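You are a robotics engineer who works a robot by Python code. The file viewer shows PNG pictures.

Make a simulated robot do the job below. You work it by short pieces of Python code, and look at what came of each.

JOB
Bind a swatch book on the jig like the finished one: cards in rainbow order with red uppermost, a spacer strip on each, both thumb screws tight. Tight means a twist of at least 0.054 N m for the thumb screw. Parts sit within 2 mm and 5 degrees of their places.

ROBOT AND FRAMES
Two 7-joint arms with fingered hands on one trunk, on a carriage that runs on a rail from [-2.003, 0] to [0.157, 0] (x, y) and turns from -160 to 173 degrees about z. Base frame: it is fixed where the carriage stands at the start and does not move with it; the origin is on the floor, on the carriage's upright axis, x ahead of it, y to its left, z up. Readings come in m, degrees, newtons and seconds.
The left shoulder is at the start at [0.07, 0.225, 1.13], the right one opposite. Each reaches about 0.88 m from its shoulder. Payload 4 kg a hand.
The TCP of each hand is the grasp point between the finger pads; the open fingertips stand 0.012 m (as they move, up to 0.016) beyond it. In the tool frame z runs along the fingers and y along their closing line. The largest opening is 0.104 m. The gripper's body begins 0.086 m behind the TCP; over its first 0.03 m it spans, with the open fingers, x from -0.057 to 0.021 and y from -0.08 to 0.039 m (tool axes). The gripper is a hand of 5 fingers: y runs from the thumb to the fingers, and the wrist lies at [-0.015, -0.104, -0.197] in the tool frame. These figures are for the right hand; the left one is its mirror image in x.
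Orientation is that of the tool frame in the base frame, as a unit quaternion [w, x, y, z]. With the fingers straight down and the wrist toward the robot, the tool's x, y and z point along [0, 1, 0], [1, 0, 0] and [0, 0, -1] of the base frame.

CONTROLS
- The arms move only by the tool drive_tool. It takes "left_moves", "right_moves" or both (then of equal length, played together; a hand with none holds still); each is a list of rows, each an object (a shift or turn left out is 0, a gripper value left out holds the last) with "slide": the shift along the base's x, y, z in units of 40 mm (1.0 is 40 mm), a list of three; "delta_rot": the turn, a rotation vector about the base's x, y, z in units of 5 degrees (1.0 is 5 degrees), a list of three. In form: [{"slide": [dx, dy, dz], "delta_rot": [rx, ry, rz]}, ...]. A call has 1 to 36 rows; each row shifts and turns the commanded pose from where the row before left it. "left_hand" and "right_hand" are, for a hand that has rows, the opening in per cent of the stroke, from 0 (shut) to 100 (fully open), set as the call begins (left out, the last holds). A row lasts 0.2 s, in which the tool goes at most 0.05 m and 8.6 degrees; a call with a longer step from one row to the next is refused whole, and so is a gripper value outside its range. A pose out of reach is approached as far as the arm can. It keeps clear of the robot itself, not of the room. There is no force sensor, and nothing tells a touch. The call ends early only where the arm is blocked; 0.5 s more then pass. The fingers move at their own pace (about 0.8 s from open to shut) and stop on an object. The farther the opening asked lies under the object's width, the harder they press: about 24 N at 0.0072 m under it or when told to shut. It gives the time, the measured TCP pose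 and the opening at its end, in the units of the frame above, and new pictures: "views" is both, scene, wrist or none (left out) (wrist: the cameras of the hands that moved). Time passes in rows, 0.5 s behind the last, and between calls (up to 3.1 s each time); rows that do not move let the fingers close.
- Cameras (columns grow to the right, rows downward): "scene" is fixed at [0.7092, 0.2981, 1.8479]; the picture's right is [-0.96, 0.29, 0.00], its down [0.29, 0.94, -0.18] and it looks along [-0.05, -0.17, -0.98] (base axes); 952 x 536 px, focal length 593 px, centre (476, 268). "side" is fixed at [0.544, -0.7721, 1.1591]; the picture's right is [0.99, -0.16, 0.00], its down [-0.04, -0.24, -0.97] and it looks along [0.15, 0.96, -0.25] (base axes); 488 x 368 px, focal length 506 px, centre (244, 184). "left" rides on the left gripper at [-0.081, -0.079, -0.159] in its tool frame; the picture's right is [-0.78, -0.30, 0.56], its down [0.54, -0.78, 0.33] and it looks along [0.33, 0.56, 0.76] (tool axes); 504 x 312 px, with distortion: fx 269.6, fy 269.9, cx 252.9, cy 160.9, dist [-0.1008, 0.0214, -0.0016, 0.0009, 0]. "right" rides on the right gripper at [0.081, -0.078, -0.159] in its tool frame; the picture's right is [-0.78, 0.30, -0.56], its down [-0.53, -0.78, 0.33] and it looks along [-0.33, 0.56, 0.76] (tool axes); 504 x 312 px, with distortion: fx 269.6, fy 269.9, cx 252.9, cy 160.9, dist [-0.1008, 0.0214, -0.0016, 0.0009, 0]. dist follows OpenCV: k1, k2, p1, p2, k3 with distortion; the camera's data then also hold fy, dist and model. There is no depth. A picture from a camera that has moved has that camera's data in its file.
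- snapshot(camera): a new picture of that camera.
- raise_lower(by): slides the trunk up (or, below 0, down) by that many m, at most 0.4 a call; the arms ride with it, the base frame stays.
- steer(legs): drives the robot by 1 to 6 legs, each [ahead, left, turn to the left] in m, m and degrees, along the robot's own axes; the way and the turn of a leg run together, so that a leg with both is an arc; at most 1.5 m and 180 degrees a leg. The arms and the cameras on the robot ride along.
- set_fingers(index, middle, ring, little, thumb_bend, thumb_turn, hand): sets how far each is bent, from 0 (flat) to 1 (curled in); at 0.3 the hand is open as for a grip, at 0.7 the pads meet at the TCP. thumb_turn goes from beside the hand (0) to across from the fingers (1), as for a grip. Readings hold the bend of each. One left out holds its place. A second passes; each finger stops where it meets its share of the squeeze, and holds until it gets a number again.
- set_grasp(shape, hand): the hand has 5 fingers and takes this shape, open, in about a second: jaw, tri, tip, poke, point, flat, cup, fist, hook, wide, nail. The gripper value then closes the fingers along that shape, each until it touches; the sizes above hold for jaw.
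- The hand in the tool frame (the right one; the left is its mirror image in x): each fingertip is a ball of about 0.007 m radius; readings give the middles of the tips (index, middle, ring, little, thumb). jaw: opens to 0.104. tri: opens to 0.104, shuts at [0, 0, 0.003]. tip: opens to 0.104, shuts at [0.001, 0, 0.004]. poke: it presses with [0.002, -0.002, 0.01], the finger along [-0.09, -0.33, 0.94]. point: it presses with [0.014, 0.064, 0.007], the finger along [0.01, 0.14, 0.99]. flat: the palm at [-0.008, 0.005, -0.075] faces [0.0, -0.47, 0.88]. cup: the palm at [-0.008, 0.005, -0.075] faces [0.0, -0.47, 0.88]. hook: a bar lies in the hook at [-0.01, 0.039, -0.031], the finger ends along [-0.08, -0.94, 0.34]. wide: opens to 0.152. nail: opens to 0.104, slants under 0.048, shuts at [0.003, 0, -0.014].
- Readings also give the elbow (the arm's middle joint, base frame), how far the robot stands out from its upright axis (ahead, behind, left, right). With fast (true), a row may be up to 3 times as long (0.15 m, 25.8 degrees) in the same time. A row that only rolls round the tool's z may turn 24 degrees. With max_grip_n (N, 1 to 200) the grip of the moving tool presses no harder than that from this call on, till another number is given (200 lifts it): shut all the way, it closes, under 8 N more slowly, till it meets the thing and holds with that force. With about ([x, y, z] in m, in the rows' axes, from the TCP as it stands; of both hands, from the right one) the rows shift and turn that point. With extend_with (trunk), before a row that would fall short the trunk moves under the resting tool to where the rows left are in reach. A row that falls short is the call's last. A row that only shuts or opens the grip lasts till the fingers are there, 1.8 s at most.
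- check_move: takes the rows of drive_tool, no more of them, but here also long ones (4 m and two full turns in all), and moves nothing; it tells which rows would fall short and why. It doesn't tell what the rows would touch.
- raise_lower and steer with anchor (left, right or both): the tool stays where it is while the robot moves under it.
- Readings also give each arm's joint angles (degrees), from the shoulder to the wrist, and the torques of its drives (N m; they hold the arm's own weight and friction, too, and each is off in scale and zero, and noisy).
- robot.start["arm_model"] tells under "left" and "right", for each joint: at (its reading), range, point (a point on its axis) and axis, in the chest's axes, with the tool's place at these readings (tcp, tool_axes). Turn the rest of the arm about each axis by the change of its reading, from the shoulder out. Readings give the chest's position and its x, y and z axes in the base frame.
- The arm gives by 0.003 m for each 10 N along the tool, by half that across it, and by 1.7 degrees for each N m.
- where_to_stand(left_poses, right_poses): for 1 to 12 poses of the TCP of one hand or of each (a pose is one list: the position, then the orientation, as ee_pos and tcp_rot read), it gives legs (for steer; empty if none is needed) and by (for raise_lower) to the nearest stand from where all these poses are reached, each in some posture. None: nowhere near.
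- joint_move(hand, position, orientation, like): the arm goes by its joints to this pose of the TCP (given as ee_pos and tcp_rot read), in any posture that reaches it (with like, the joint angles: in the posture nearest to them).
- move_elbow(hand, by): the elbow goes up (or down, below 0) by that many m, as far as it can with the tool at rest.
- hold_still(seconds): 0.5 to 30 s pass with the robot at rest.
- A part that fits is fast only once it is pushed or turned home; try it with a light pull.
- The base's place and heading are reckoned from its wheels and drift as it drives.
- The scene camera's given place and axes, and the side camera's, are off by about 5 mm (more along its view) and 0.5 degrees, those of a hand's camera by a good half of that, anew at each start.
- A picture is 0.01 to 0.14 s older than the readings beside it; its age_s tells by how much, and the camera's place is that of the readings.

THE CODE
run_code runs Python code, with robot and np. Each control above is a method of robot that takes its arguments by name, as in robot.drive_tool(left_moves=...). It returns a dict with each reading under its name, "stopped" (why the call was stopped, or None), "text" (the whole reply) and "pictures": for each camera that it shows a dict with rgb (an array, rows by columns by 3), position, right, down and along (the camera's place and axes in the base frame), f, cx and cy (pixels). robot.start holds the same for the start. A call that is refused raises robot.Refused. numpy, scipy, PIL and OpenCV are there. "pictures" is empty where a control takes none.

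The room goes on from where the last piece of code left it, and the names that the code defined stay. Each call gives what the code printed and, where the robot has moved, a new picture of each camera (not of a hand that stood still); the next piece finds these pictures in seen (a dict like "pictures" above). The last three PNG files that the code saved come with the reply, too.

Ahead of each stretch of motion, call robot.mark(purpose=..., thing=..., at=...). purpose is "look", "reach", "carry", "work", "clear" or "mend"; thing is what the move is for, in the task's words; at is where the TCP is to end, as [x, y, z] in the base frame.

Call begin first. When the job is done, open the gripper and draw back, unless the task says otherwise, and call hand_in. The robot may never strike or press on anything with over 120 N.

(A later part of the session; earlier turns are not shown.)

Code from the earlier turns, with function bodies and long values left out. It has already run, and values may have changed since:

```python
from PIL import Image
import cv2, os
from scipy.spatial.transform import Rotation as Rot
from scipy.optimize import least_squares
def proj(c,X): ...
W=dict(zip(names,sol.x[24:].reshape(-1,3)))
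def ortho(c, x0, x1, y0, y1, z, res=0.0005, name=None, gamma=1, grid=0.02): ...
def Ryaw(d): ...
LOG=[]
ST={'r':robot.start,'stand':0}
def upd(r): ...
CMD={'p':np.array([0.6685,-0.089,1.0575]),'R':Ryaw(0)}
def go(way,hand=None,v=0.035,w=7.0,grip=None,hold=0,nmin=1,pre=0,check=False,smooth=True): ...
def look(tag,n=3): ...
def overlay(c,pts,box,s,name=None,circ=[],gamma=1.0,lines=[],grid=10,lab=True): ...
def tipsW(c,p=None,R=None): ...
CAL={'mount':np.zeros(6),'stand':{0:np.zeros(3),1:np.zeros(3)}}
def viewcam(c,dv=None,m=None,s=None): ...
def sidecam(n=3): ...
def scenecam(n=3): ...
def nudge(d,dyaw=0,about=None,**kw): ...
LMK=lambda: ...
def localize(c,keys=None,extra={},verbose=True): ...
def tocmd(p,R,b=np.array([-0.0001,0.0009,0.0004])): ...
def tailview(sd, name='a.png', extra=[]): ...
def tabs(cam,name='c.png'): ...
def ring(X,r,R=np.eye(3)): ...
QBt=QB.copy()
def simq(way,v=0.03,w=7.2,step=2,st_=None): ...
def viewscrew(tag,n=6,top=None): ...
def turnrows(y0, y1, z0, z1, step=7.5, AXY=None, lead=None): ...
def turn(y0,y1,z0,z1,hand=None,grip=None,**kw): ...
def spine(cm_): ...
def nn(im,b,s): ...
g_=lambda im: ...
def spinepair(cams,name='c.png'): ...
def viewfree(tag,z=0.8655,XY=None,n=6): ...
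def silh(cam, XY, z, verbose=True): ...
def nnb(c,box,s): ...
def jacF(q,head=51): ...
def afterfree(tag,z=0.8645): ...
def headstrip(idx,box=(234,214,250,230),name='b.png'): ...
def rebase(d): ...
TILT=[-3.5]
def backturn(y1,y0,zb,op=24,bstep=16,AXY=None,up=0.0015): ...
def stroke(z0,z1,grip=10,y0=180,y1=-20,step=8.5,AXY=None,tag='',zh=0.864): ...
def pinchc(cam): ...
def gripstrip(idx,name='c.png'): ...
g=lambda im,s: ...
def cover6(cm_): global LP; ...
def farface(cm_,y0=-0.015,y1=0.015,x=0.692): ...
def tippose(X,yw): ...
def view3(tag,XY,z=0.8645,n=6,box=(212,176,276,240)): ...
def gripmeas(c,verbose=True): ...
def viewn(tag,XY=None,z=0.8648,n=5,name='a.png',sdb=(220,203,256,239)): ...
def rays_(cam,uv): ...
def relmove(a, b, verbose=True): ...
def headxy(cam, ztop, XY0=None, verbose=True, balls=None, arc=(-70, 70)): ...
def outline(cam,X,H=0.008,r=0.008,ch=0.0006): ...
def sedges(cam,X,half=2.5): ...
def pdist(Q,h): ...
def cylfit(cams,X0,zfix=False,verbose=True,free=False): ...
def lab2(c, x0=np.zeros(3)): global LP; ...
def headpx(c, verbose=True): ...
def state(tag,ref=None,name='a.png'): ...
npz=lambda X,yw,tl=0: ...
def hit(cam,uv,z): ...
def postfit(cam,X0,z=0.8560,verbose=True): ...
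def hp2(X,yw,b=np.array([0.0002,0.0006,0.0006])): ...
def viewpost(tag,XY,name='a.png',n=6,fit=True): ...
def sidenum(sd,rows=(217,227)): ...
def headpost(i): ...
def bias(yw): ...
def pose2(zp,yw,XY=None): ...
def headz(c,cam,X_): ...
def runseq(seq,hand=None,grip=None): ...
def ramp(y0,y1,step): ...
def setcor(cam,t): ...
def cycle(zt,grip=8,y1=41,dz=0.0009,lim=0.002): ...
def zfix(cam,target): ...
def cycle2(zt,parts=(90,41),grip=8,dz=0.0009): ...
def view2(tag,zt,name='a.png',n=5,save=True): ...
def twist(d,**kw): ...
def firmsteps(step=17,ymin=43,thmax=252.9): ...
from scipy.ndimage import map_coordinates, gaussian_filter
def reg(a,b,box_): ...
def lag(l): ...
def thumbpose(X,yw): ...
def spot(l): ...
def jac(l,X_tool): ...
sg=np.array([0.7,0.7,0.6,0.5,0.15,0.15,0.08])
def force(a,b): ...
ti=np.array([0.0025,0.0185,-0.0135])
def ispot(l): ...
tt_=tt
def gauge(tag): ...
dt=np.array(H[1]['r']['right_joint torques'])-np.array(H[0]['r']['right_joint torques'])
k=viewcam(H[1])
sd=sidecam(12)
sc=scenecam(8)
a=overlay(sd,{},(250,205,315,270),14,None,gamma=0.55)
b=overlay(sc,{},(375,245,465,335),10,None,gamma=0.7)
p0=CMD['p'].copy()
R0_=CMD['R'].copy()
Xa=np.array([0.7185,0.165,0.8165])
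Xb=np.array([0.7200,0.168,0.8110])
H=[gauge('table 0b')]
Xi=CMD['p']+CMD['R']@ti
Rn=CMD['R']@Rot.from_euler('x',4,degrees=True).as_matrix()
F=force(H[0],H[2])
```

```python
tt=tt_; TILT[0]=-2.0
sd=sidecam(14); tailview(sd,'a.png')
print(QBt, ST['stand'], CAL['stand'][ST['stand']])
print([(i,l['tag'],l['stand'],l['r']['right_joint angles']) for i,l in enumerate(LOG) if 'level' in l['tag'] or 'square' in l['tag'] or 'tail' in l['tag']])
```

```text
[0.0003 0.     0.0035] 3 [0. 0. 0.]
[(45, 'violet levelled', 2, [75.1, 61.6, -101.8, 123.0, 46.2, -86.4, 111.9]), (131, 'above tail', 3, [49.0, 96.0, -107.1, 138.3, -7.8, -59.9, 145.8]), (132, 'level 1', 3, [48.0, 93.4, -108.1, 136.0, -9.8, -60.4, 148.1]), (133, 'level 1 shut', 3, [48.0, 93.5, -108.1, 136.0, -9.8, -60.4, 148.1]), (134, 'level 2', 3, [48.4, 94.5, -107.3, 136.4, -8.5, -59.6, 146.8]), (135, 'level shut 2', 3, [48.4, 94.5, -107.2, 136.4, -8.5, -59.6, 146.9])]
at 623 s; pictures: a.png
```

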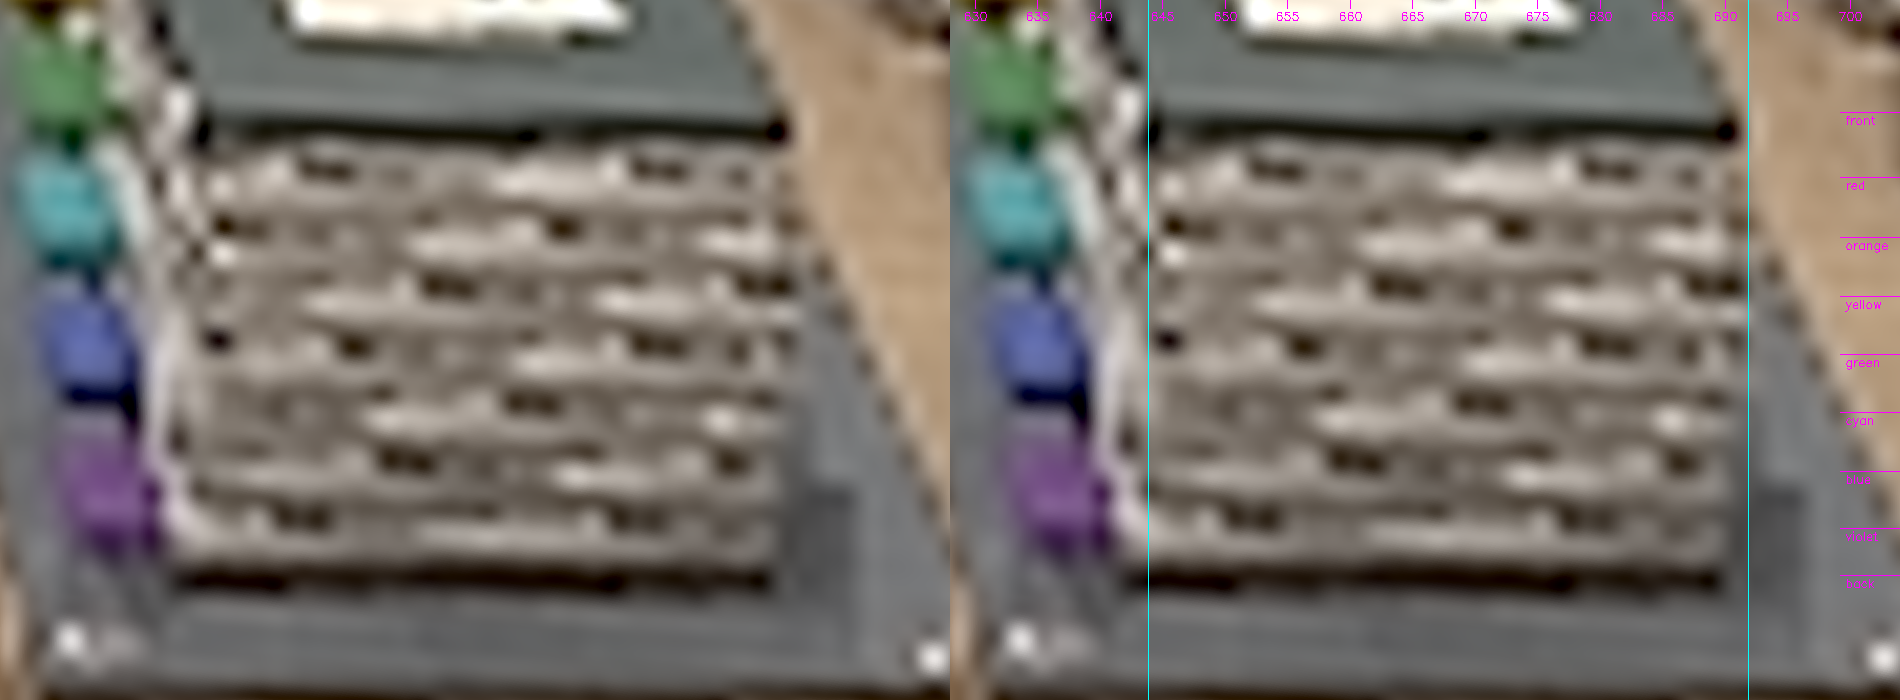

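```python
p0=CMD['p'].copy(); R0_=CMD['R'].copy()
way=[(p0+[-0.003,0,0.022],R0_),(np.array([0.732,0.135,0.865]),Rot.from_euler('y',6,degrees=True).as_matrix()@Ryaw(85)),(np.array([0.722,0.07,0.885]),Ryaw(45))]
simq(way); go(way,check=True)
robot.mark(purpose='reach',thing='cards (square the stack)',at=[0.722,0.07,0.885])
go(way,v=0.03)
c=look('overview',n=8); cam=localize(c); sd=sidecam(10); c['sd']=sd; sc=scenecam(10)
overlay(cam,{k_:W[k_] for k_ in LMK()},(60,40,400,312),5,'a.png',gamma=0.7,grid=20); tabs(cam,'c.png'); cover6(cam)
```

```text
13 rows; max step [ 2.  6.  1.  8. 12.  8. 14.] q6 min 26.0 end [  75.   92. -108.  127.   30.  -43.   70.] elbow [ 0.642 -0.298  1.232]
every row is in reach
right fingertips at the last pose, as now bent (base frame): [[0.732, 0.082, 0.9], [0.727, 0.059, 0.933], [0.735, 0.045, 0.941], [0.743, 0.036, 0.948], [0.708, 0.057, 0.901]]
t 626.0 stop None p [0.7244 0.0683 0.886 ] yaw 44.82 tilt -0.40 0.54 w 0.0227 q [70.3, 92.4, -103.9, 126.5, 29.4, -41.7, 70.6] chest [0.1572, -0.0001, 1.2398]
   rows 12 meas-cmd mm [ 2.4 -1.7  1. ]
look 299 overview
 loc overview j_ln rms 0.01
   tcp(map) [0.7237 0.0689 0.8863] true-cmd [ 1.7 -1.1  1.3] [ 0.41 -0.   -0.16]
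   tabs outer/inner {'green': '-0.2/2.5', 'yellow': '0.0/1.7', 'orange': '0.4/1.2', 'red': '-0.4/0.5'}
   cover [-1.43 -1.24  1.11] [-0.28  0.66 -0.45] cost 0.101
at 626 s; pictures: scene, right, side, a.png, c.png
```

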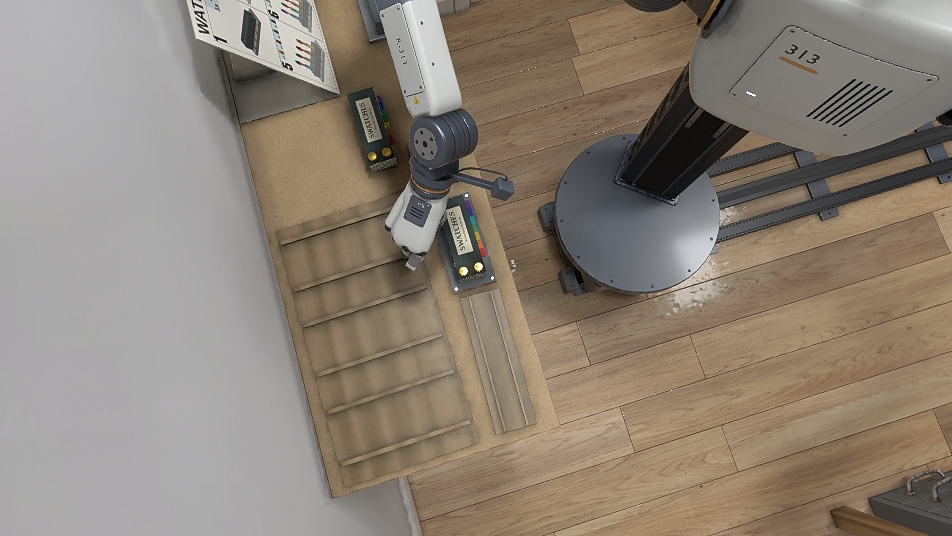

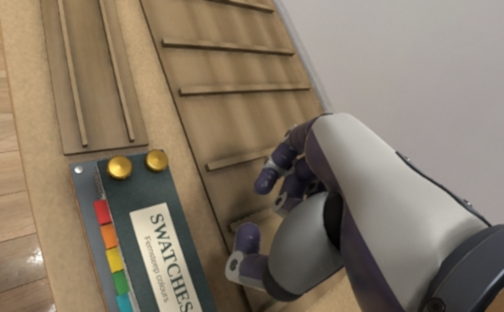

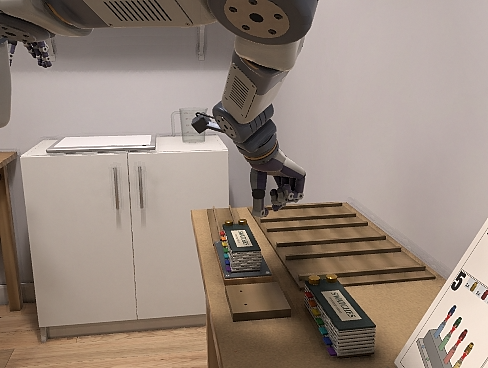

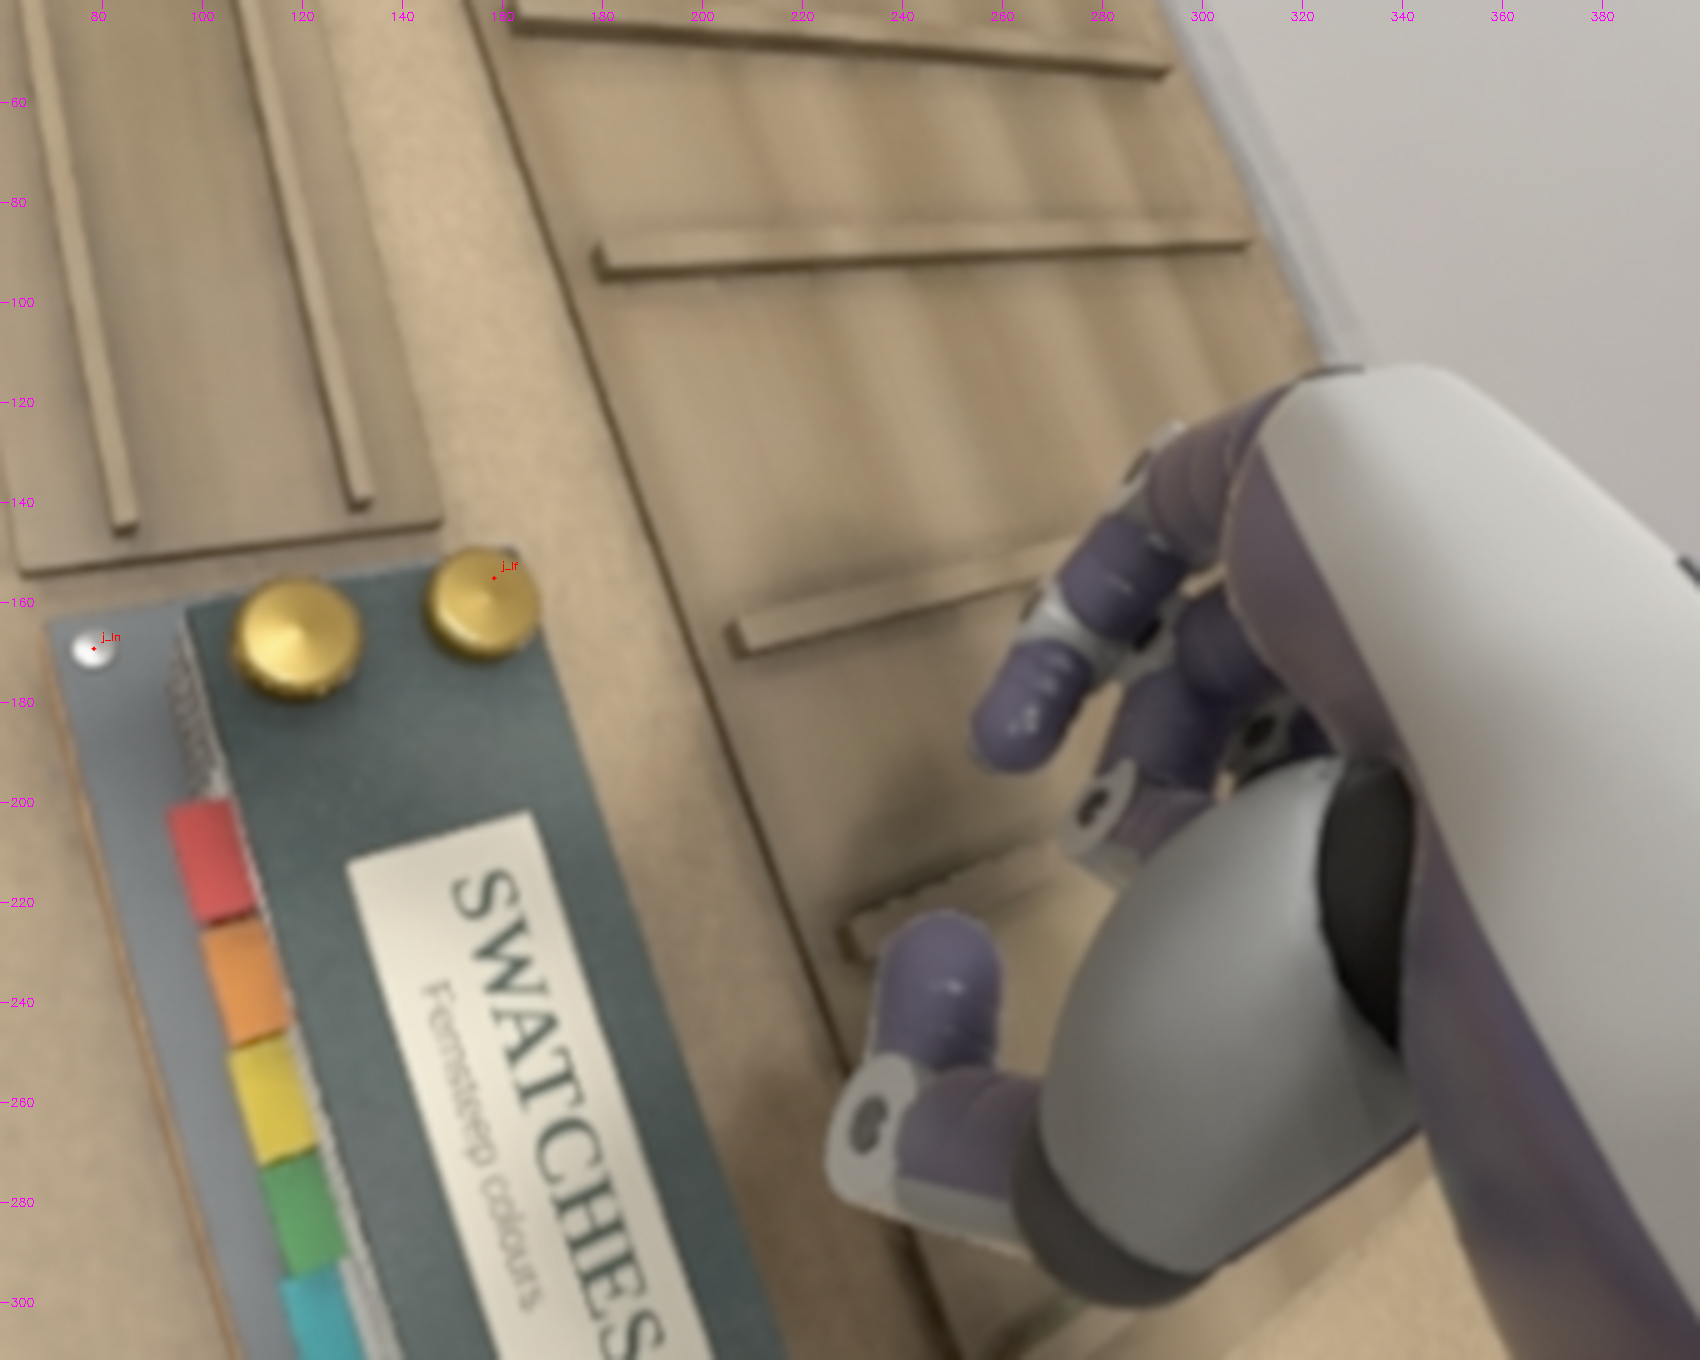

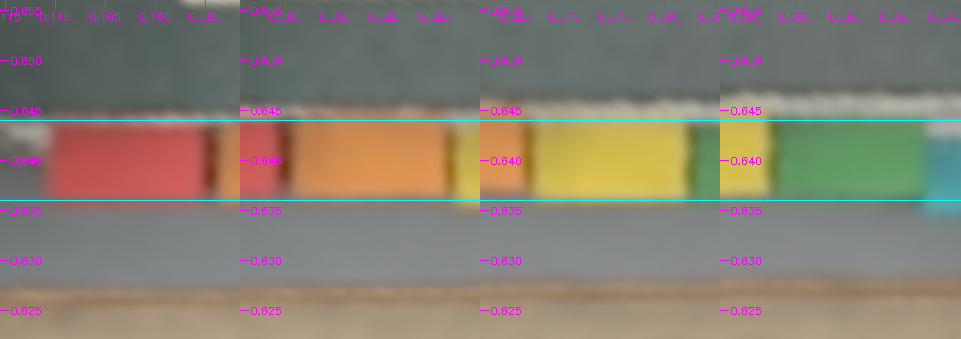

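```python
cams=[viewcam(LOG[i]) for i in (299,298,297,295,293)]
for nm,X0 in (('near',[0.6551,0.1269,0.8641]),('far',[0.6813,0.1272,0.8641])):
    for kk in cams: cylfit([kk],X0,zfix=True)
    print(nm,'joint'); cylfit(cams,X0)
a=ortho(sc,0.615,0.715,-0.025,0.16,0.855,res=0.0001,gamma=0.8,grid=0.01)
def mark(im,x,y,x1=0.715,y1=0.16,res=0.0001): return (int((y1-y)/res),int((x1-x)/res))
cv2.rectangle(a,mark(a,0.692,0.137),mark(a,0.644,-0.003),(0,255,255),1)
Image.fromarray(a).save('a.png')
b=overlay(sc,{k_:W[k_] for k_ in LMK()},(425,185,505,300),9,'b.png',gamma=0.8,lines=[ring(np.array([0.6551,0.1269,0.8635]),0.008),ring(np.array([0.6813,0.1272,0.8635]),0.008)])
```

```text
head top [0.6573 0.1284 0.8641] H,r [8. 8.] rms px 1.63 [60]
   head top [0.6555 0.127  0.8641] H,r [8. 8.] rms px 1.41 [60]
   head top [0.6552 0.1264 0.8641] H,r [8. 8.] rms px 1.28 [60]
   head top [0.6567 0.1271 0.8641] H,r [8. 8.] rms px 1.03 [60]
   head top [0.6556 0.1266 0.8641] H,r [8. 8.] rms px 0.75 [60]
near joint
   head top [0.6554 0.1275 0.8627] H,r [8. 8.] rms px 1.26 [60, 60, 60, 60, 60]
   head top [0.6822 0.1273 0.8641] H,r [8. 8.] rms px 1.03 [60]
   head top [0.6819 0.1281 0.8641] H,r [8. 8.] rms px 1.40 [60]
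   head top [0.6821 0.128  0.8641] H,r [8. 8.] rms px 1.46 [60]
   head top [0.6826 0.1272 0.8641] H,r [8. 8.] rms px 0.70 [60]
   head top [0.6817 0.1266 0.8641] H,r [8. 8.] rms px 0.52 [60]
far joint
   head top [0.682  0.128  0.8625] H,r [8. 8.] rms px 1.14 [60, 60, 60, 60, 60]
at 626 s; pictures: a.png, b.png
```

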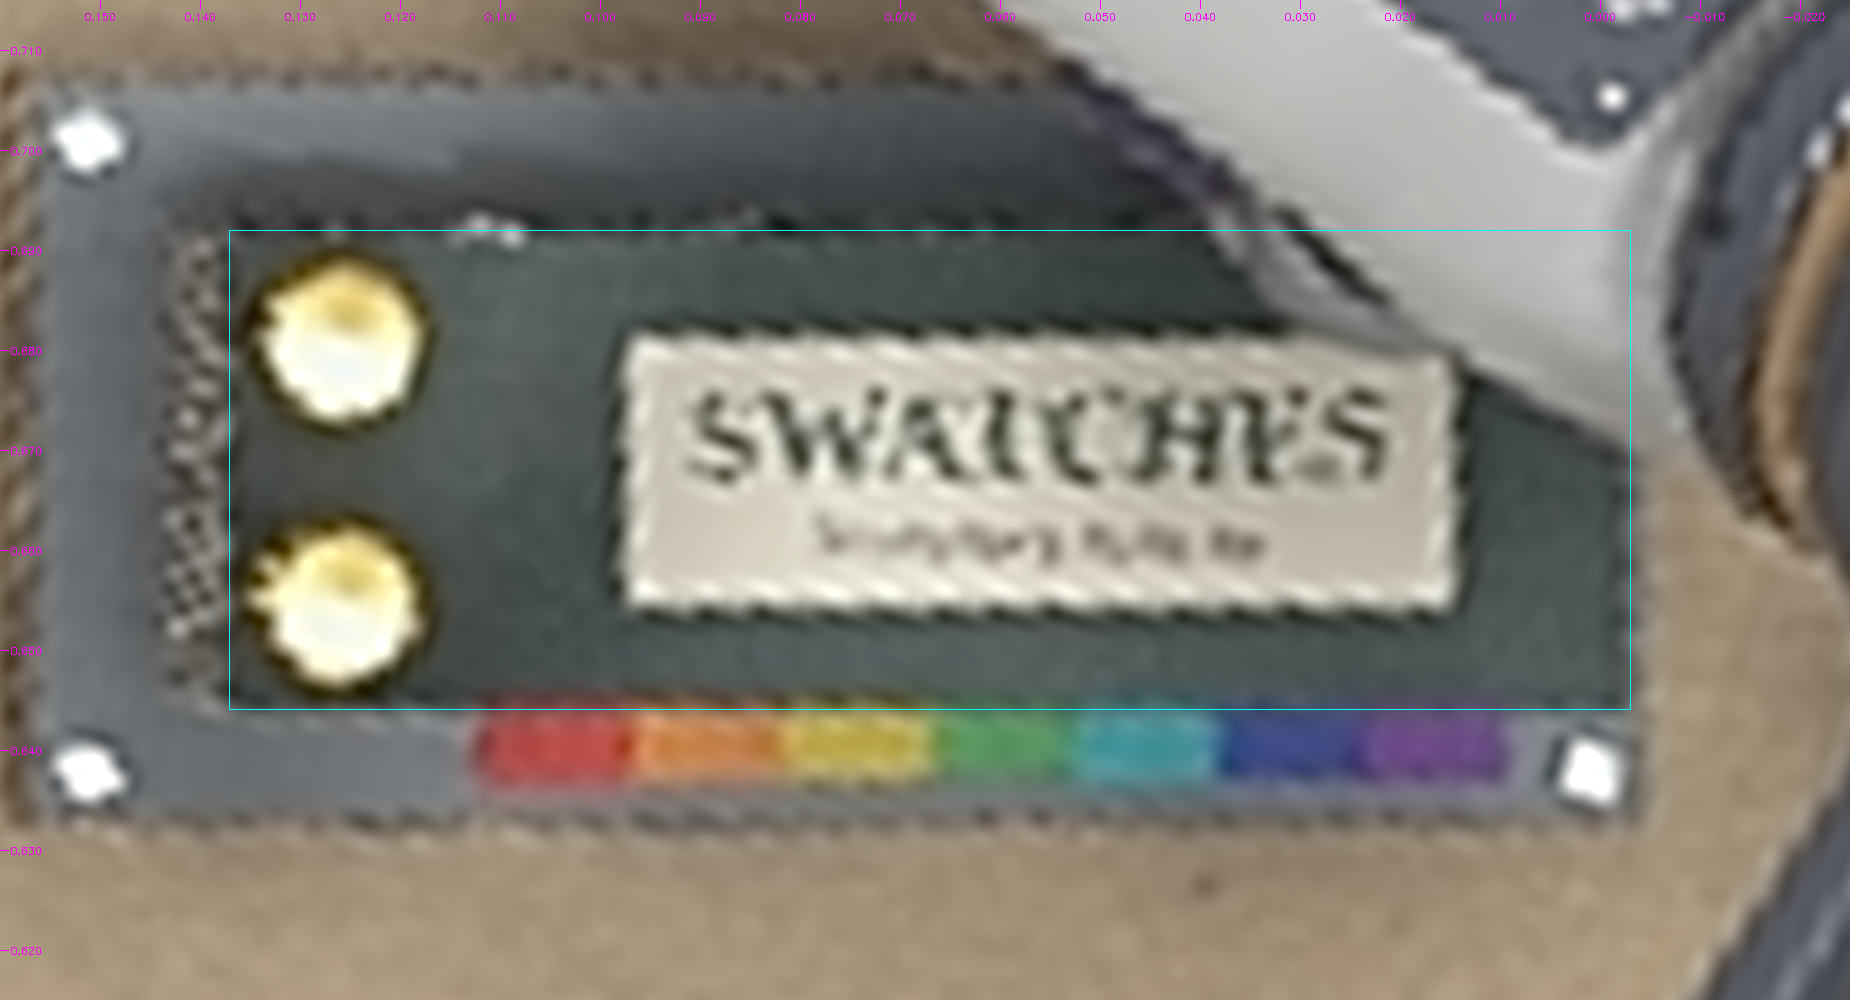

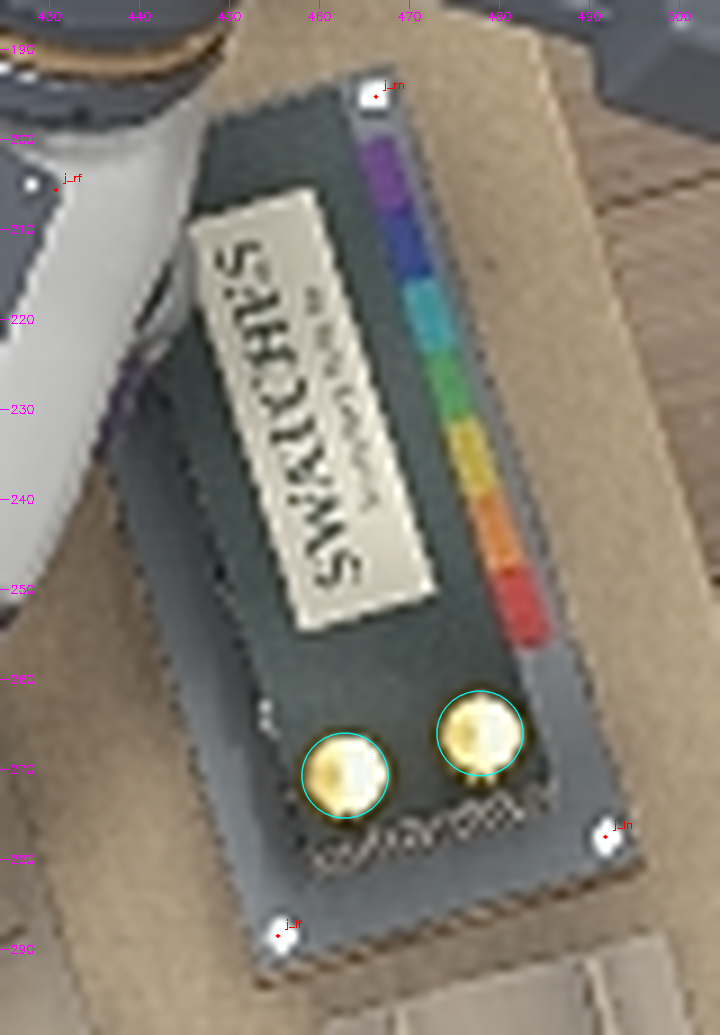

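```python
def ireg(a,b):
    # shift of the index's last link between two hand pictures (purple mask only)
    def P(l):
        g_=l['rgb'].astype(float); return gaussian_filter(np.clip(((g_[...,2]-g_[...,1])/(g_.sum(2)+30)+0.005)/0.03,0,1),0.8)
    A,B=P(a),P(b); Y,X=np.mgrid[166:192,244:278].astype(float); m=(X<272-0.35*(Y-175))|(Y<180)
    f_=lambda p:(map_coordinates(B,[Y+p[1],X+p[0]],order=3)-A[166:192,244:278])[m]
    s=least_squares(f_,[0.05,0.05],loss='soft_l1',f_scale=0.1).x
    ab=np.linalg.solve(np.array([[-1.12,-0.43],[-0.76,1.12]]),s); return np.round(s,2),'out %.2f in %.2f mm'%tuple(ab)
for a_,b_ in [(296,297),(296,298),(289,290),(289,291),(190,192),(190,193),(190,194),(254,255),(254,256),(254,257),(254,258),(254,259),(254,260),(266,267),(266,268),(266,269),(266,270),(254,270),(276,277),(276,278),(276,279),(276,281)]:
    print(a_,b_,LOG[b_]['tag'].ljust(16),*ireg(LOG[a_],LOG[b_]))
ims=[overlay(viewcam(LOG[i]),{},(226,165,284,240),8,None,gamma=0.6) for i in (266,269,270,279)]
Image.fromarray(np.hstack(ims)[:,:1900]).save('a.png')
```

```text
296 297 table 1b         [-0.63  0.81] out 0.22 in 0.88 mm
296 298 table 2b         [-1.73  1.88] out 0.72 in 2.17 mm
289 290 index 1          [-0.61 -0.87] out 0.67 in -0.33 mm
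289 291 index 2          [-0.97 -0.23] out 0.75 in 0.30 mm
190 192 twist 10         [-0.14  0.38] out -0.00 in 0.34 mm
190 193 twist 20         [0.05 0.68] out -0.22 in 0.46 mm
190 194 twist 29         [0.11 0.84] out -0.30 in 0.54 mm
254 255 s15 twist 15     [-0.13 -0.14] out 0.13 in -0.03 mm
254 256 s15 twist 28     [-0.31 -0.14] out 0.26 in 0.05 mm
254 257 s15 firm 95      [-0.09 -0.05] out 0.08 in 0.01 mm
254 258 s15 firm 78      [-0.27  0.  ] out 0.19 in 0.13 mm
254 259 s15 firm 61      [-0.1   0.23] out 0.00 in 0.21 mm
254 260 s15 firm 44      [-8.45 -3.79] out 7.02 in 1.38 mm
266 267 s16 twist 10     [-0.24 -0.14] out 0.21 in 0.01 mm
266 268 s16 twist 20     [-0.69 -0.05] out 0.50 in 0.30 mm
266 269 s16 firm 104     [-1.06  0.03] out 0.74 in 0.53 mm
266 270 s16 firm 88      [-1.28  0.2 ] out 0.85 in 0.75 mm
254 270 s16 firm 88      [-0.54  0.14] out 0.34 in 0.36 mm
276 277 s1 retest 10     [-0.27 -0.11] out 0.22 in 0.05 mm
276 278 s1 retest 20     [0.18 0.52] out -0.27 in 0.28 mm
276 279 s1 retest 26     [-1.95 -0.72] out 1.58 in 0.43 mm
276 281 eased 96         [0.32 0.53] out -0.37 in 0.23 mm
at 626 s; pictures: a.png
```

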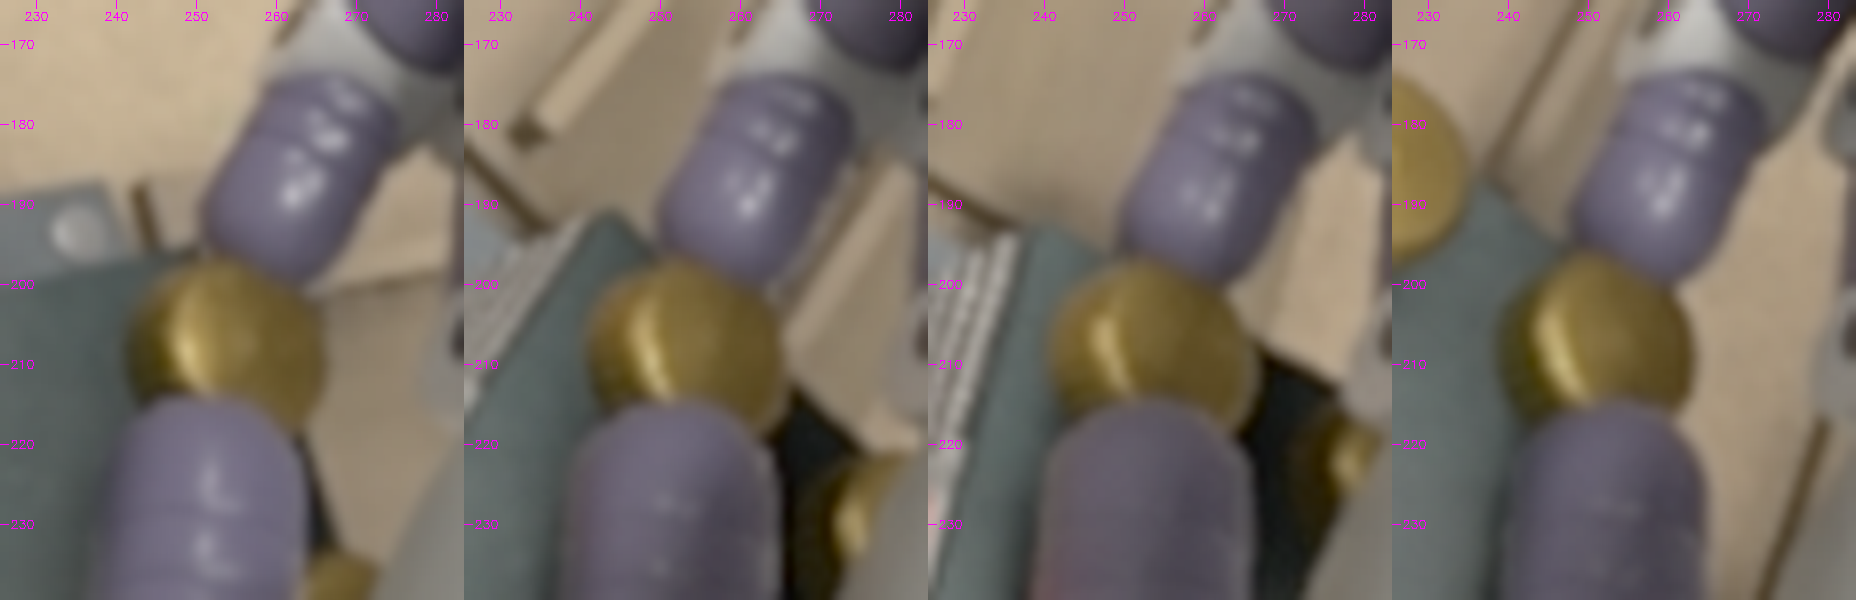

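```python
PT3=np.array([-0.0002,0.0013,0.0030])
def tripose(XY,z,yw,b=(0.0006,-0.0003,0.0008)):
    R=Ryaw(yw); return tocmd(np.array([XY[0],XY[1],z])-R@PT3,R,np.array(b))
XF=np.array([0.6815,0.1273]); XNn=np.array([0.6553,0.1270])
pe,Re=tripose(XF,0.8656,110); ph,_=tripose(XF,0.880,110); pm,Rm_=tripose(XF+[0.008,-0.012],0.888,92)
robot.mark(purpose='reach',thing='first thumb screw',at=[float(v) for v in pe])
r=robot.set_grasp(shape='tri',hand='right'); upd(r)
way=[(pm,Rm_),(ph,Re)]; simq(way)
go(way,hand=19,grip=8,v=0.03)
def tview(tag,XY,name='a.png',n=5,z=0.8635,sdb=None):
    c=look(tag,n=n); cam=localize(c); sd=sidecam(8); c['sd']=sd; T=np.array(tipsW(c,cam['tp'],cam['tR']))
    print('   centre',np.round(cam['tp']+cam['tR']@PT3,4),'balls',np.round(T[[0,1,4]],4).tolist(),'\n   tips',np.round(1000*np.array(c['r']['right_fingertips']),1)[[0,1,4]].tolist(),'torques',c['r']['right_joint torques'])
    X=np.array([XY[0],XY[1],z]); LL=[ring(X-[0,0,0.0006],0.0079),ring(X-[0,0,0.0076],0.008)]
    u=proj(sd,X)[0]; sdb=(int(u[0])-18,203,int(u[0])+18,239)
    a=overlay(cam,{},(212,175,284,247),13,None,gamma=0.65,lines=LL); b=overlay(sd,{},sdb,26,None,[(T[0],0.006),(T[1],0.006),(T[4],0.0076)],gamma=0.7,lines=LL,lab=False); Image.fromarray(np.hstack([a[:930],b[:930]])).save(name)
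    return c,cam,sd
c,cam,sd=tview('tri above 1',XF)
```

```text
t 626.9 stop None p [0.7243 0.0686 0.8857] yaw 44.97 tilt -0.34 0.39 w 0.0929 q [70.3, 92.3, -103.9, 126.4, 29.6, -41.7, 70.3] chest [0.1573, 0.0001, 1.2398]
11 rows; max step [ 0.  2.  1.  2. 10.  4. 14.] q6 min 28.0 end [ 72.  82. -99. 111. 106. -35. -47.] elbow [ 0.673 -0.251  1.216]
t 629.6 stop None p [0.6817 0.1256 0.8833] yaw 109.92 tilt -0.19 0.43 w 0.0175 q [68.1, 83.0, -93.9, 111.0, 106.6, -37.3, -46.7] chest [0.1568, -0.0005, 1.2333]
   rows 11 meas-cmd mm [ 0.5433 -0.71    1.1   ]
look 300 tri above 1
 loc tri above 1 j_ln rms 0.05
   tcp(map) [0.6821 0.1268 0.8832] true-cmd [0.9 0.5 1. ] [ 0.05  0.31 -0.08]
   centre [0.6818 0.1281 0.8803] balls [[0.6677, 0.1391, 0.8784], [0.6851, 0.1455, 0.8795], [0.6882, 0.11, 0.8801]] 
   tips [[9.3, 16.5, 4.9], [-9.2, 16.6, 3.7], [0.0, -17.9, 3.1]] torques [7.14, 4.02, 8.54, 0.38, 0.29, 0.4, 0.08]
at 630 s; pictures: scene, right, side, a.png
```

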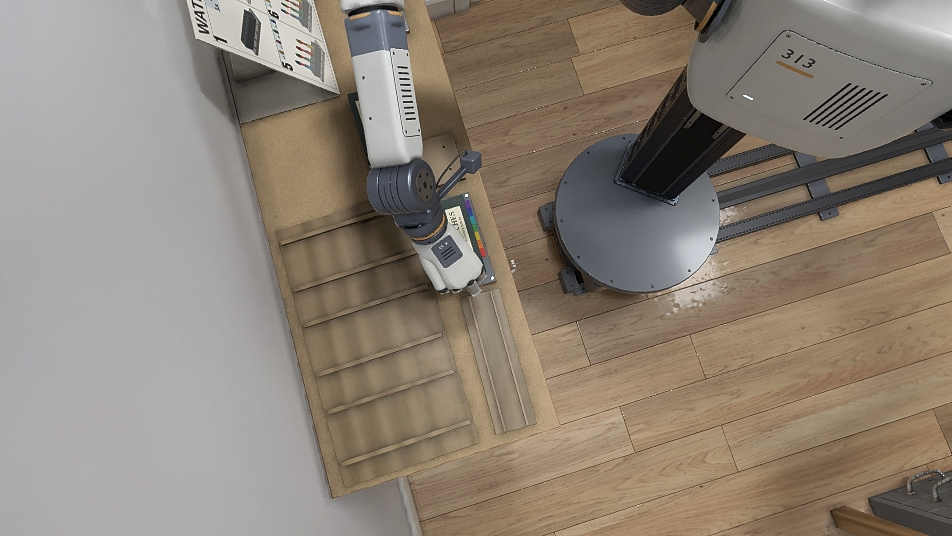

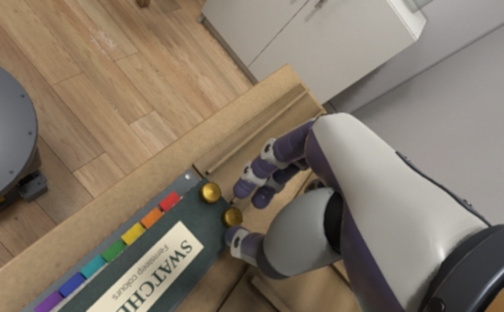

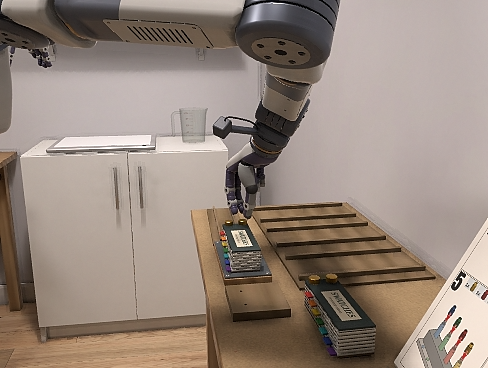

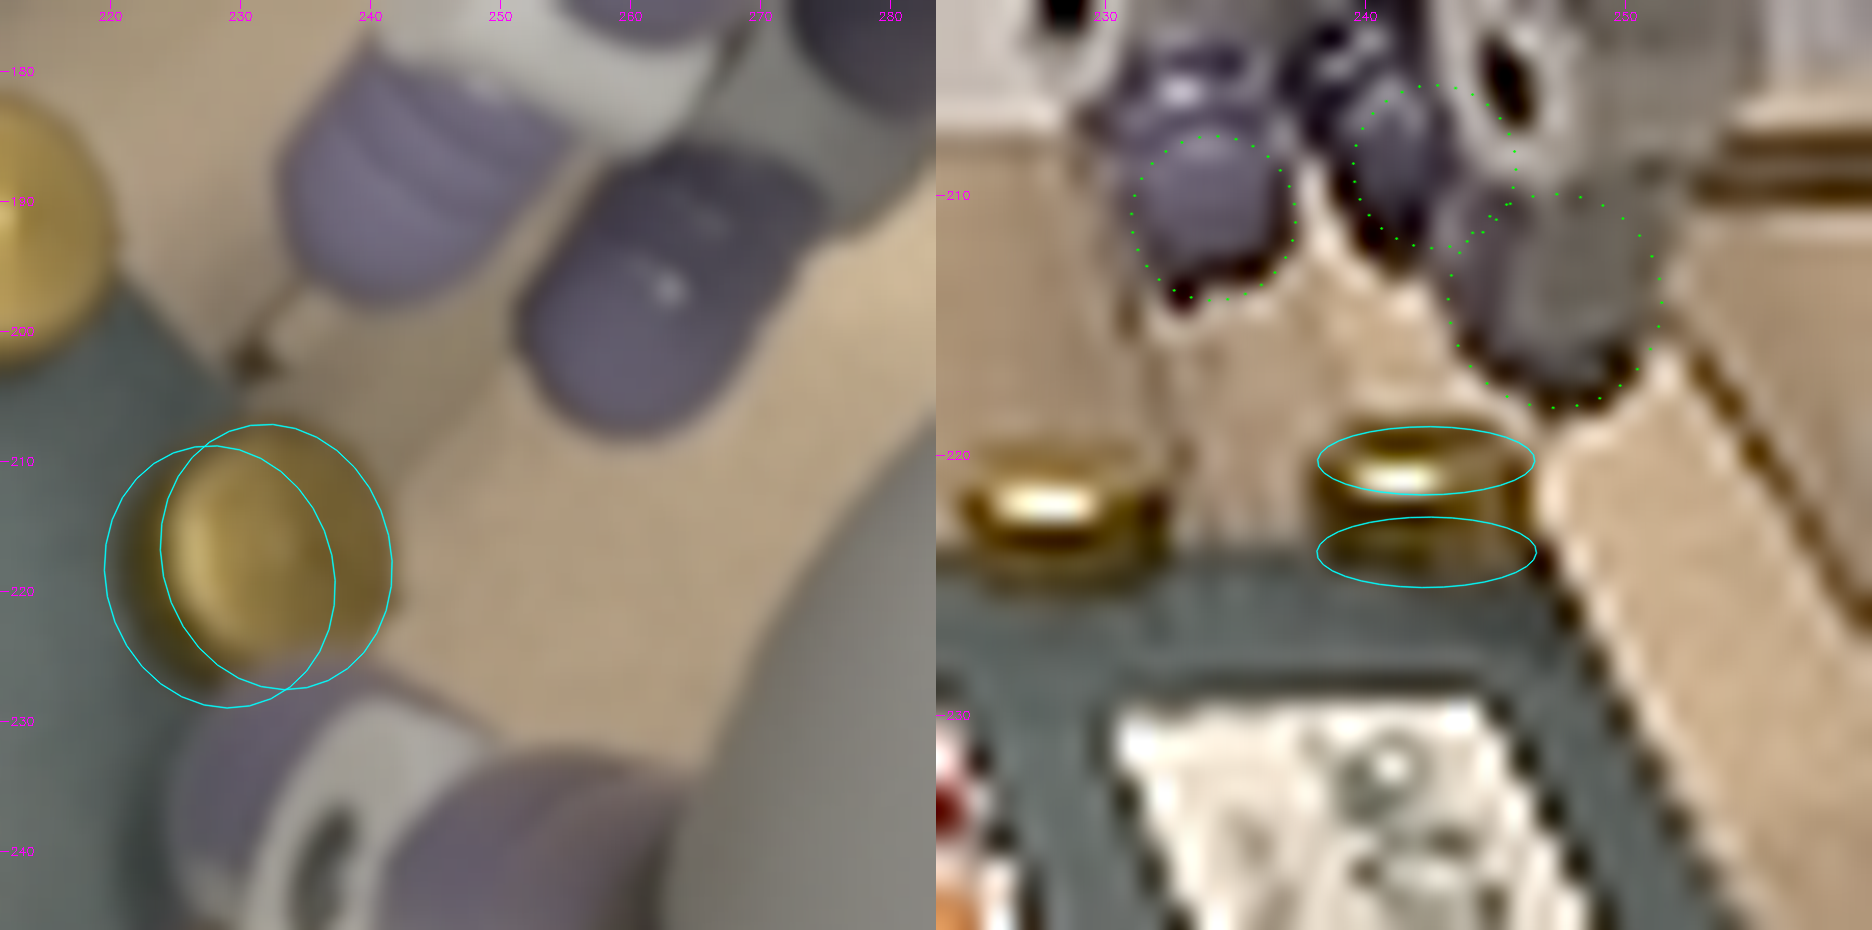

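```python
nudge([-0.0003,-0.0006,-0.0178],v=0.008,nmin=3)
c,cam,sd=tview('tri at 1',XF)
```

```text
t 630.7 stop None p [0.6822 0.1243 0.8663] yaw 109.81 tilt -0.19 0.43 w 0.0182 q [66.2, 81.9, -94.6, 109.5, 106.9, -35.0, -48.5] chest [0.1563, -0.0007, 1.2333]
   rows 3 meas-cmd mm [ 1.3433 -1.41    1.9   ]
look 301 tri at 1
 loc tri at 1  rms 0.00
   tcp(map) [0.682  0.1253 0.866 ] true-cmd [ 1.1 -0.4  1.6] [ 0.03  0.33 -0.14]
   centre [0.6817 0.1266 0.863 ] balls [[0.6678, 0.1372, 0.8619], [0.6849, 0.144, 0.8623], [0.688, 0.1085, 0.8629]] 
   tips [[9.2, 16.0, 4.2], [-9.2, 16.6, 3.7], [0.0, -17.9, 3.1]] torques [6.69, 4.73, 6.99, -0.19, 0.1, 0.11, 0.16]
at 631 s; pictures: scene, right, side, a.png
```

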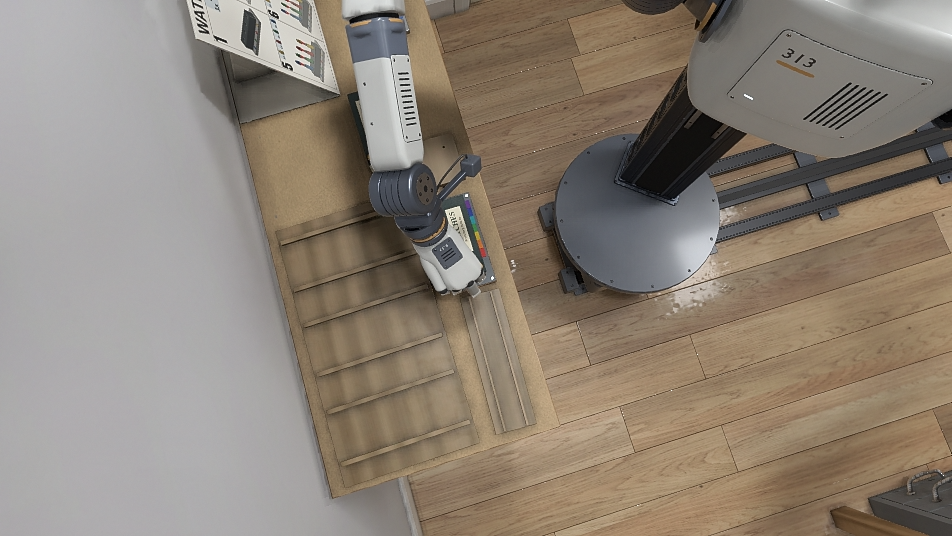

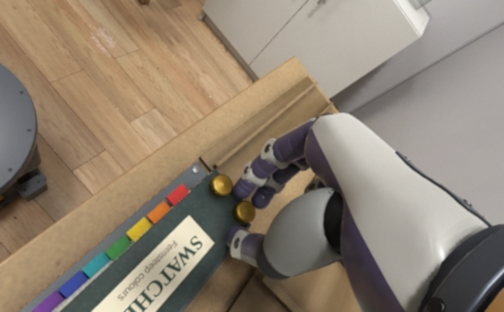

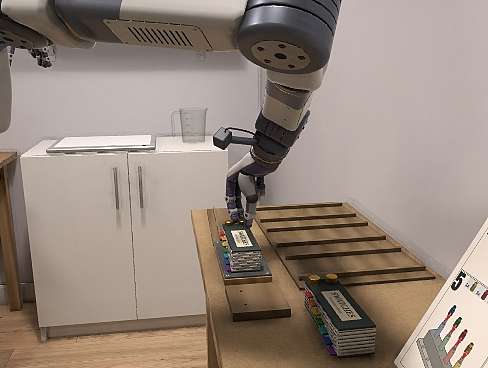

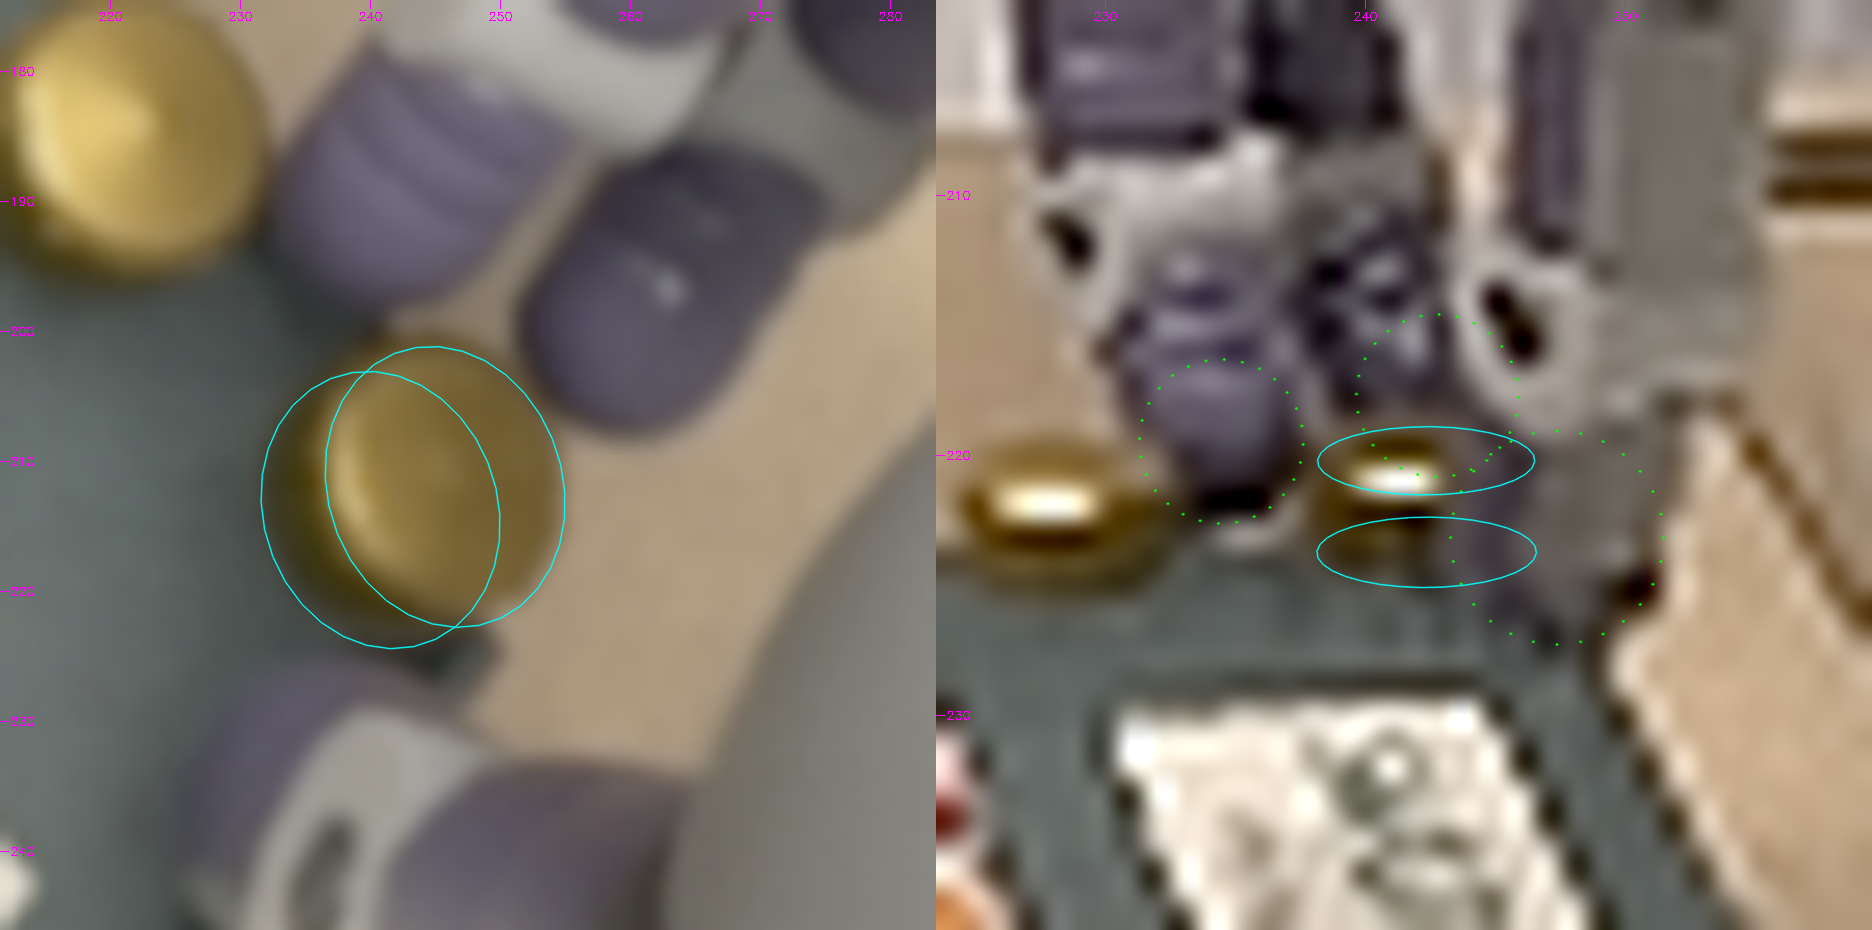

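```python
robot.mark(purpose='work',thing='first thumb screw (tighten)',at=[float(v) for v in CMD['p']+[0,0,-0.003]])
nudge([0,0,-0.0014],hand=0,grip=8,nmin=2,hold=3)
c,cam,sd=tview('tri light 1',XF)
```

```text
t 632.4 stop None p [0.6801 0.1234 0.8663] yaw 109.81 tilt -0.19 0.43 w 0.0 q [66.0, 82.0, -94.6, 109.6, 106.8, -34.8, -48.5] chest [0.1562, -0.0002, 1.2312]
   rows 5 meas-cmd mm [-0.7567 -2.31    3.3   ]
look 302 tri light 1
 loc tri light 1  rms 0.00
   tcp(map) [0.6809 0.1248 0.8653] true-cmd [ 0.1 -0.9  2.3] [ 0.08  0.3  -0.14]
   centre [0.6806 0.1261 0.8623] balls [[0.6732, 0.1244, 0.8615], [0.685, 0.1384, 0.8615], [0.6828, 0.1186, 0.8626]] 
   tips [[7.4, 2.2, 3.9], [-8.5, 11.4, 3.8], [0.3, -6.5, 2.7]] torques [5.39, 4.34, 6.56, 0.2, 0.08, 0.36, 0.17]
at 633 s; pictures: scene, right, side, a.png
```

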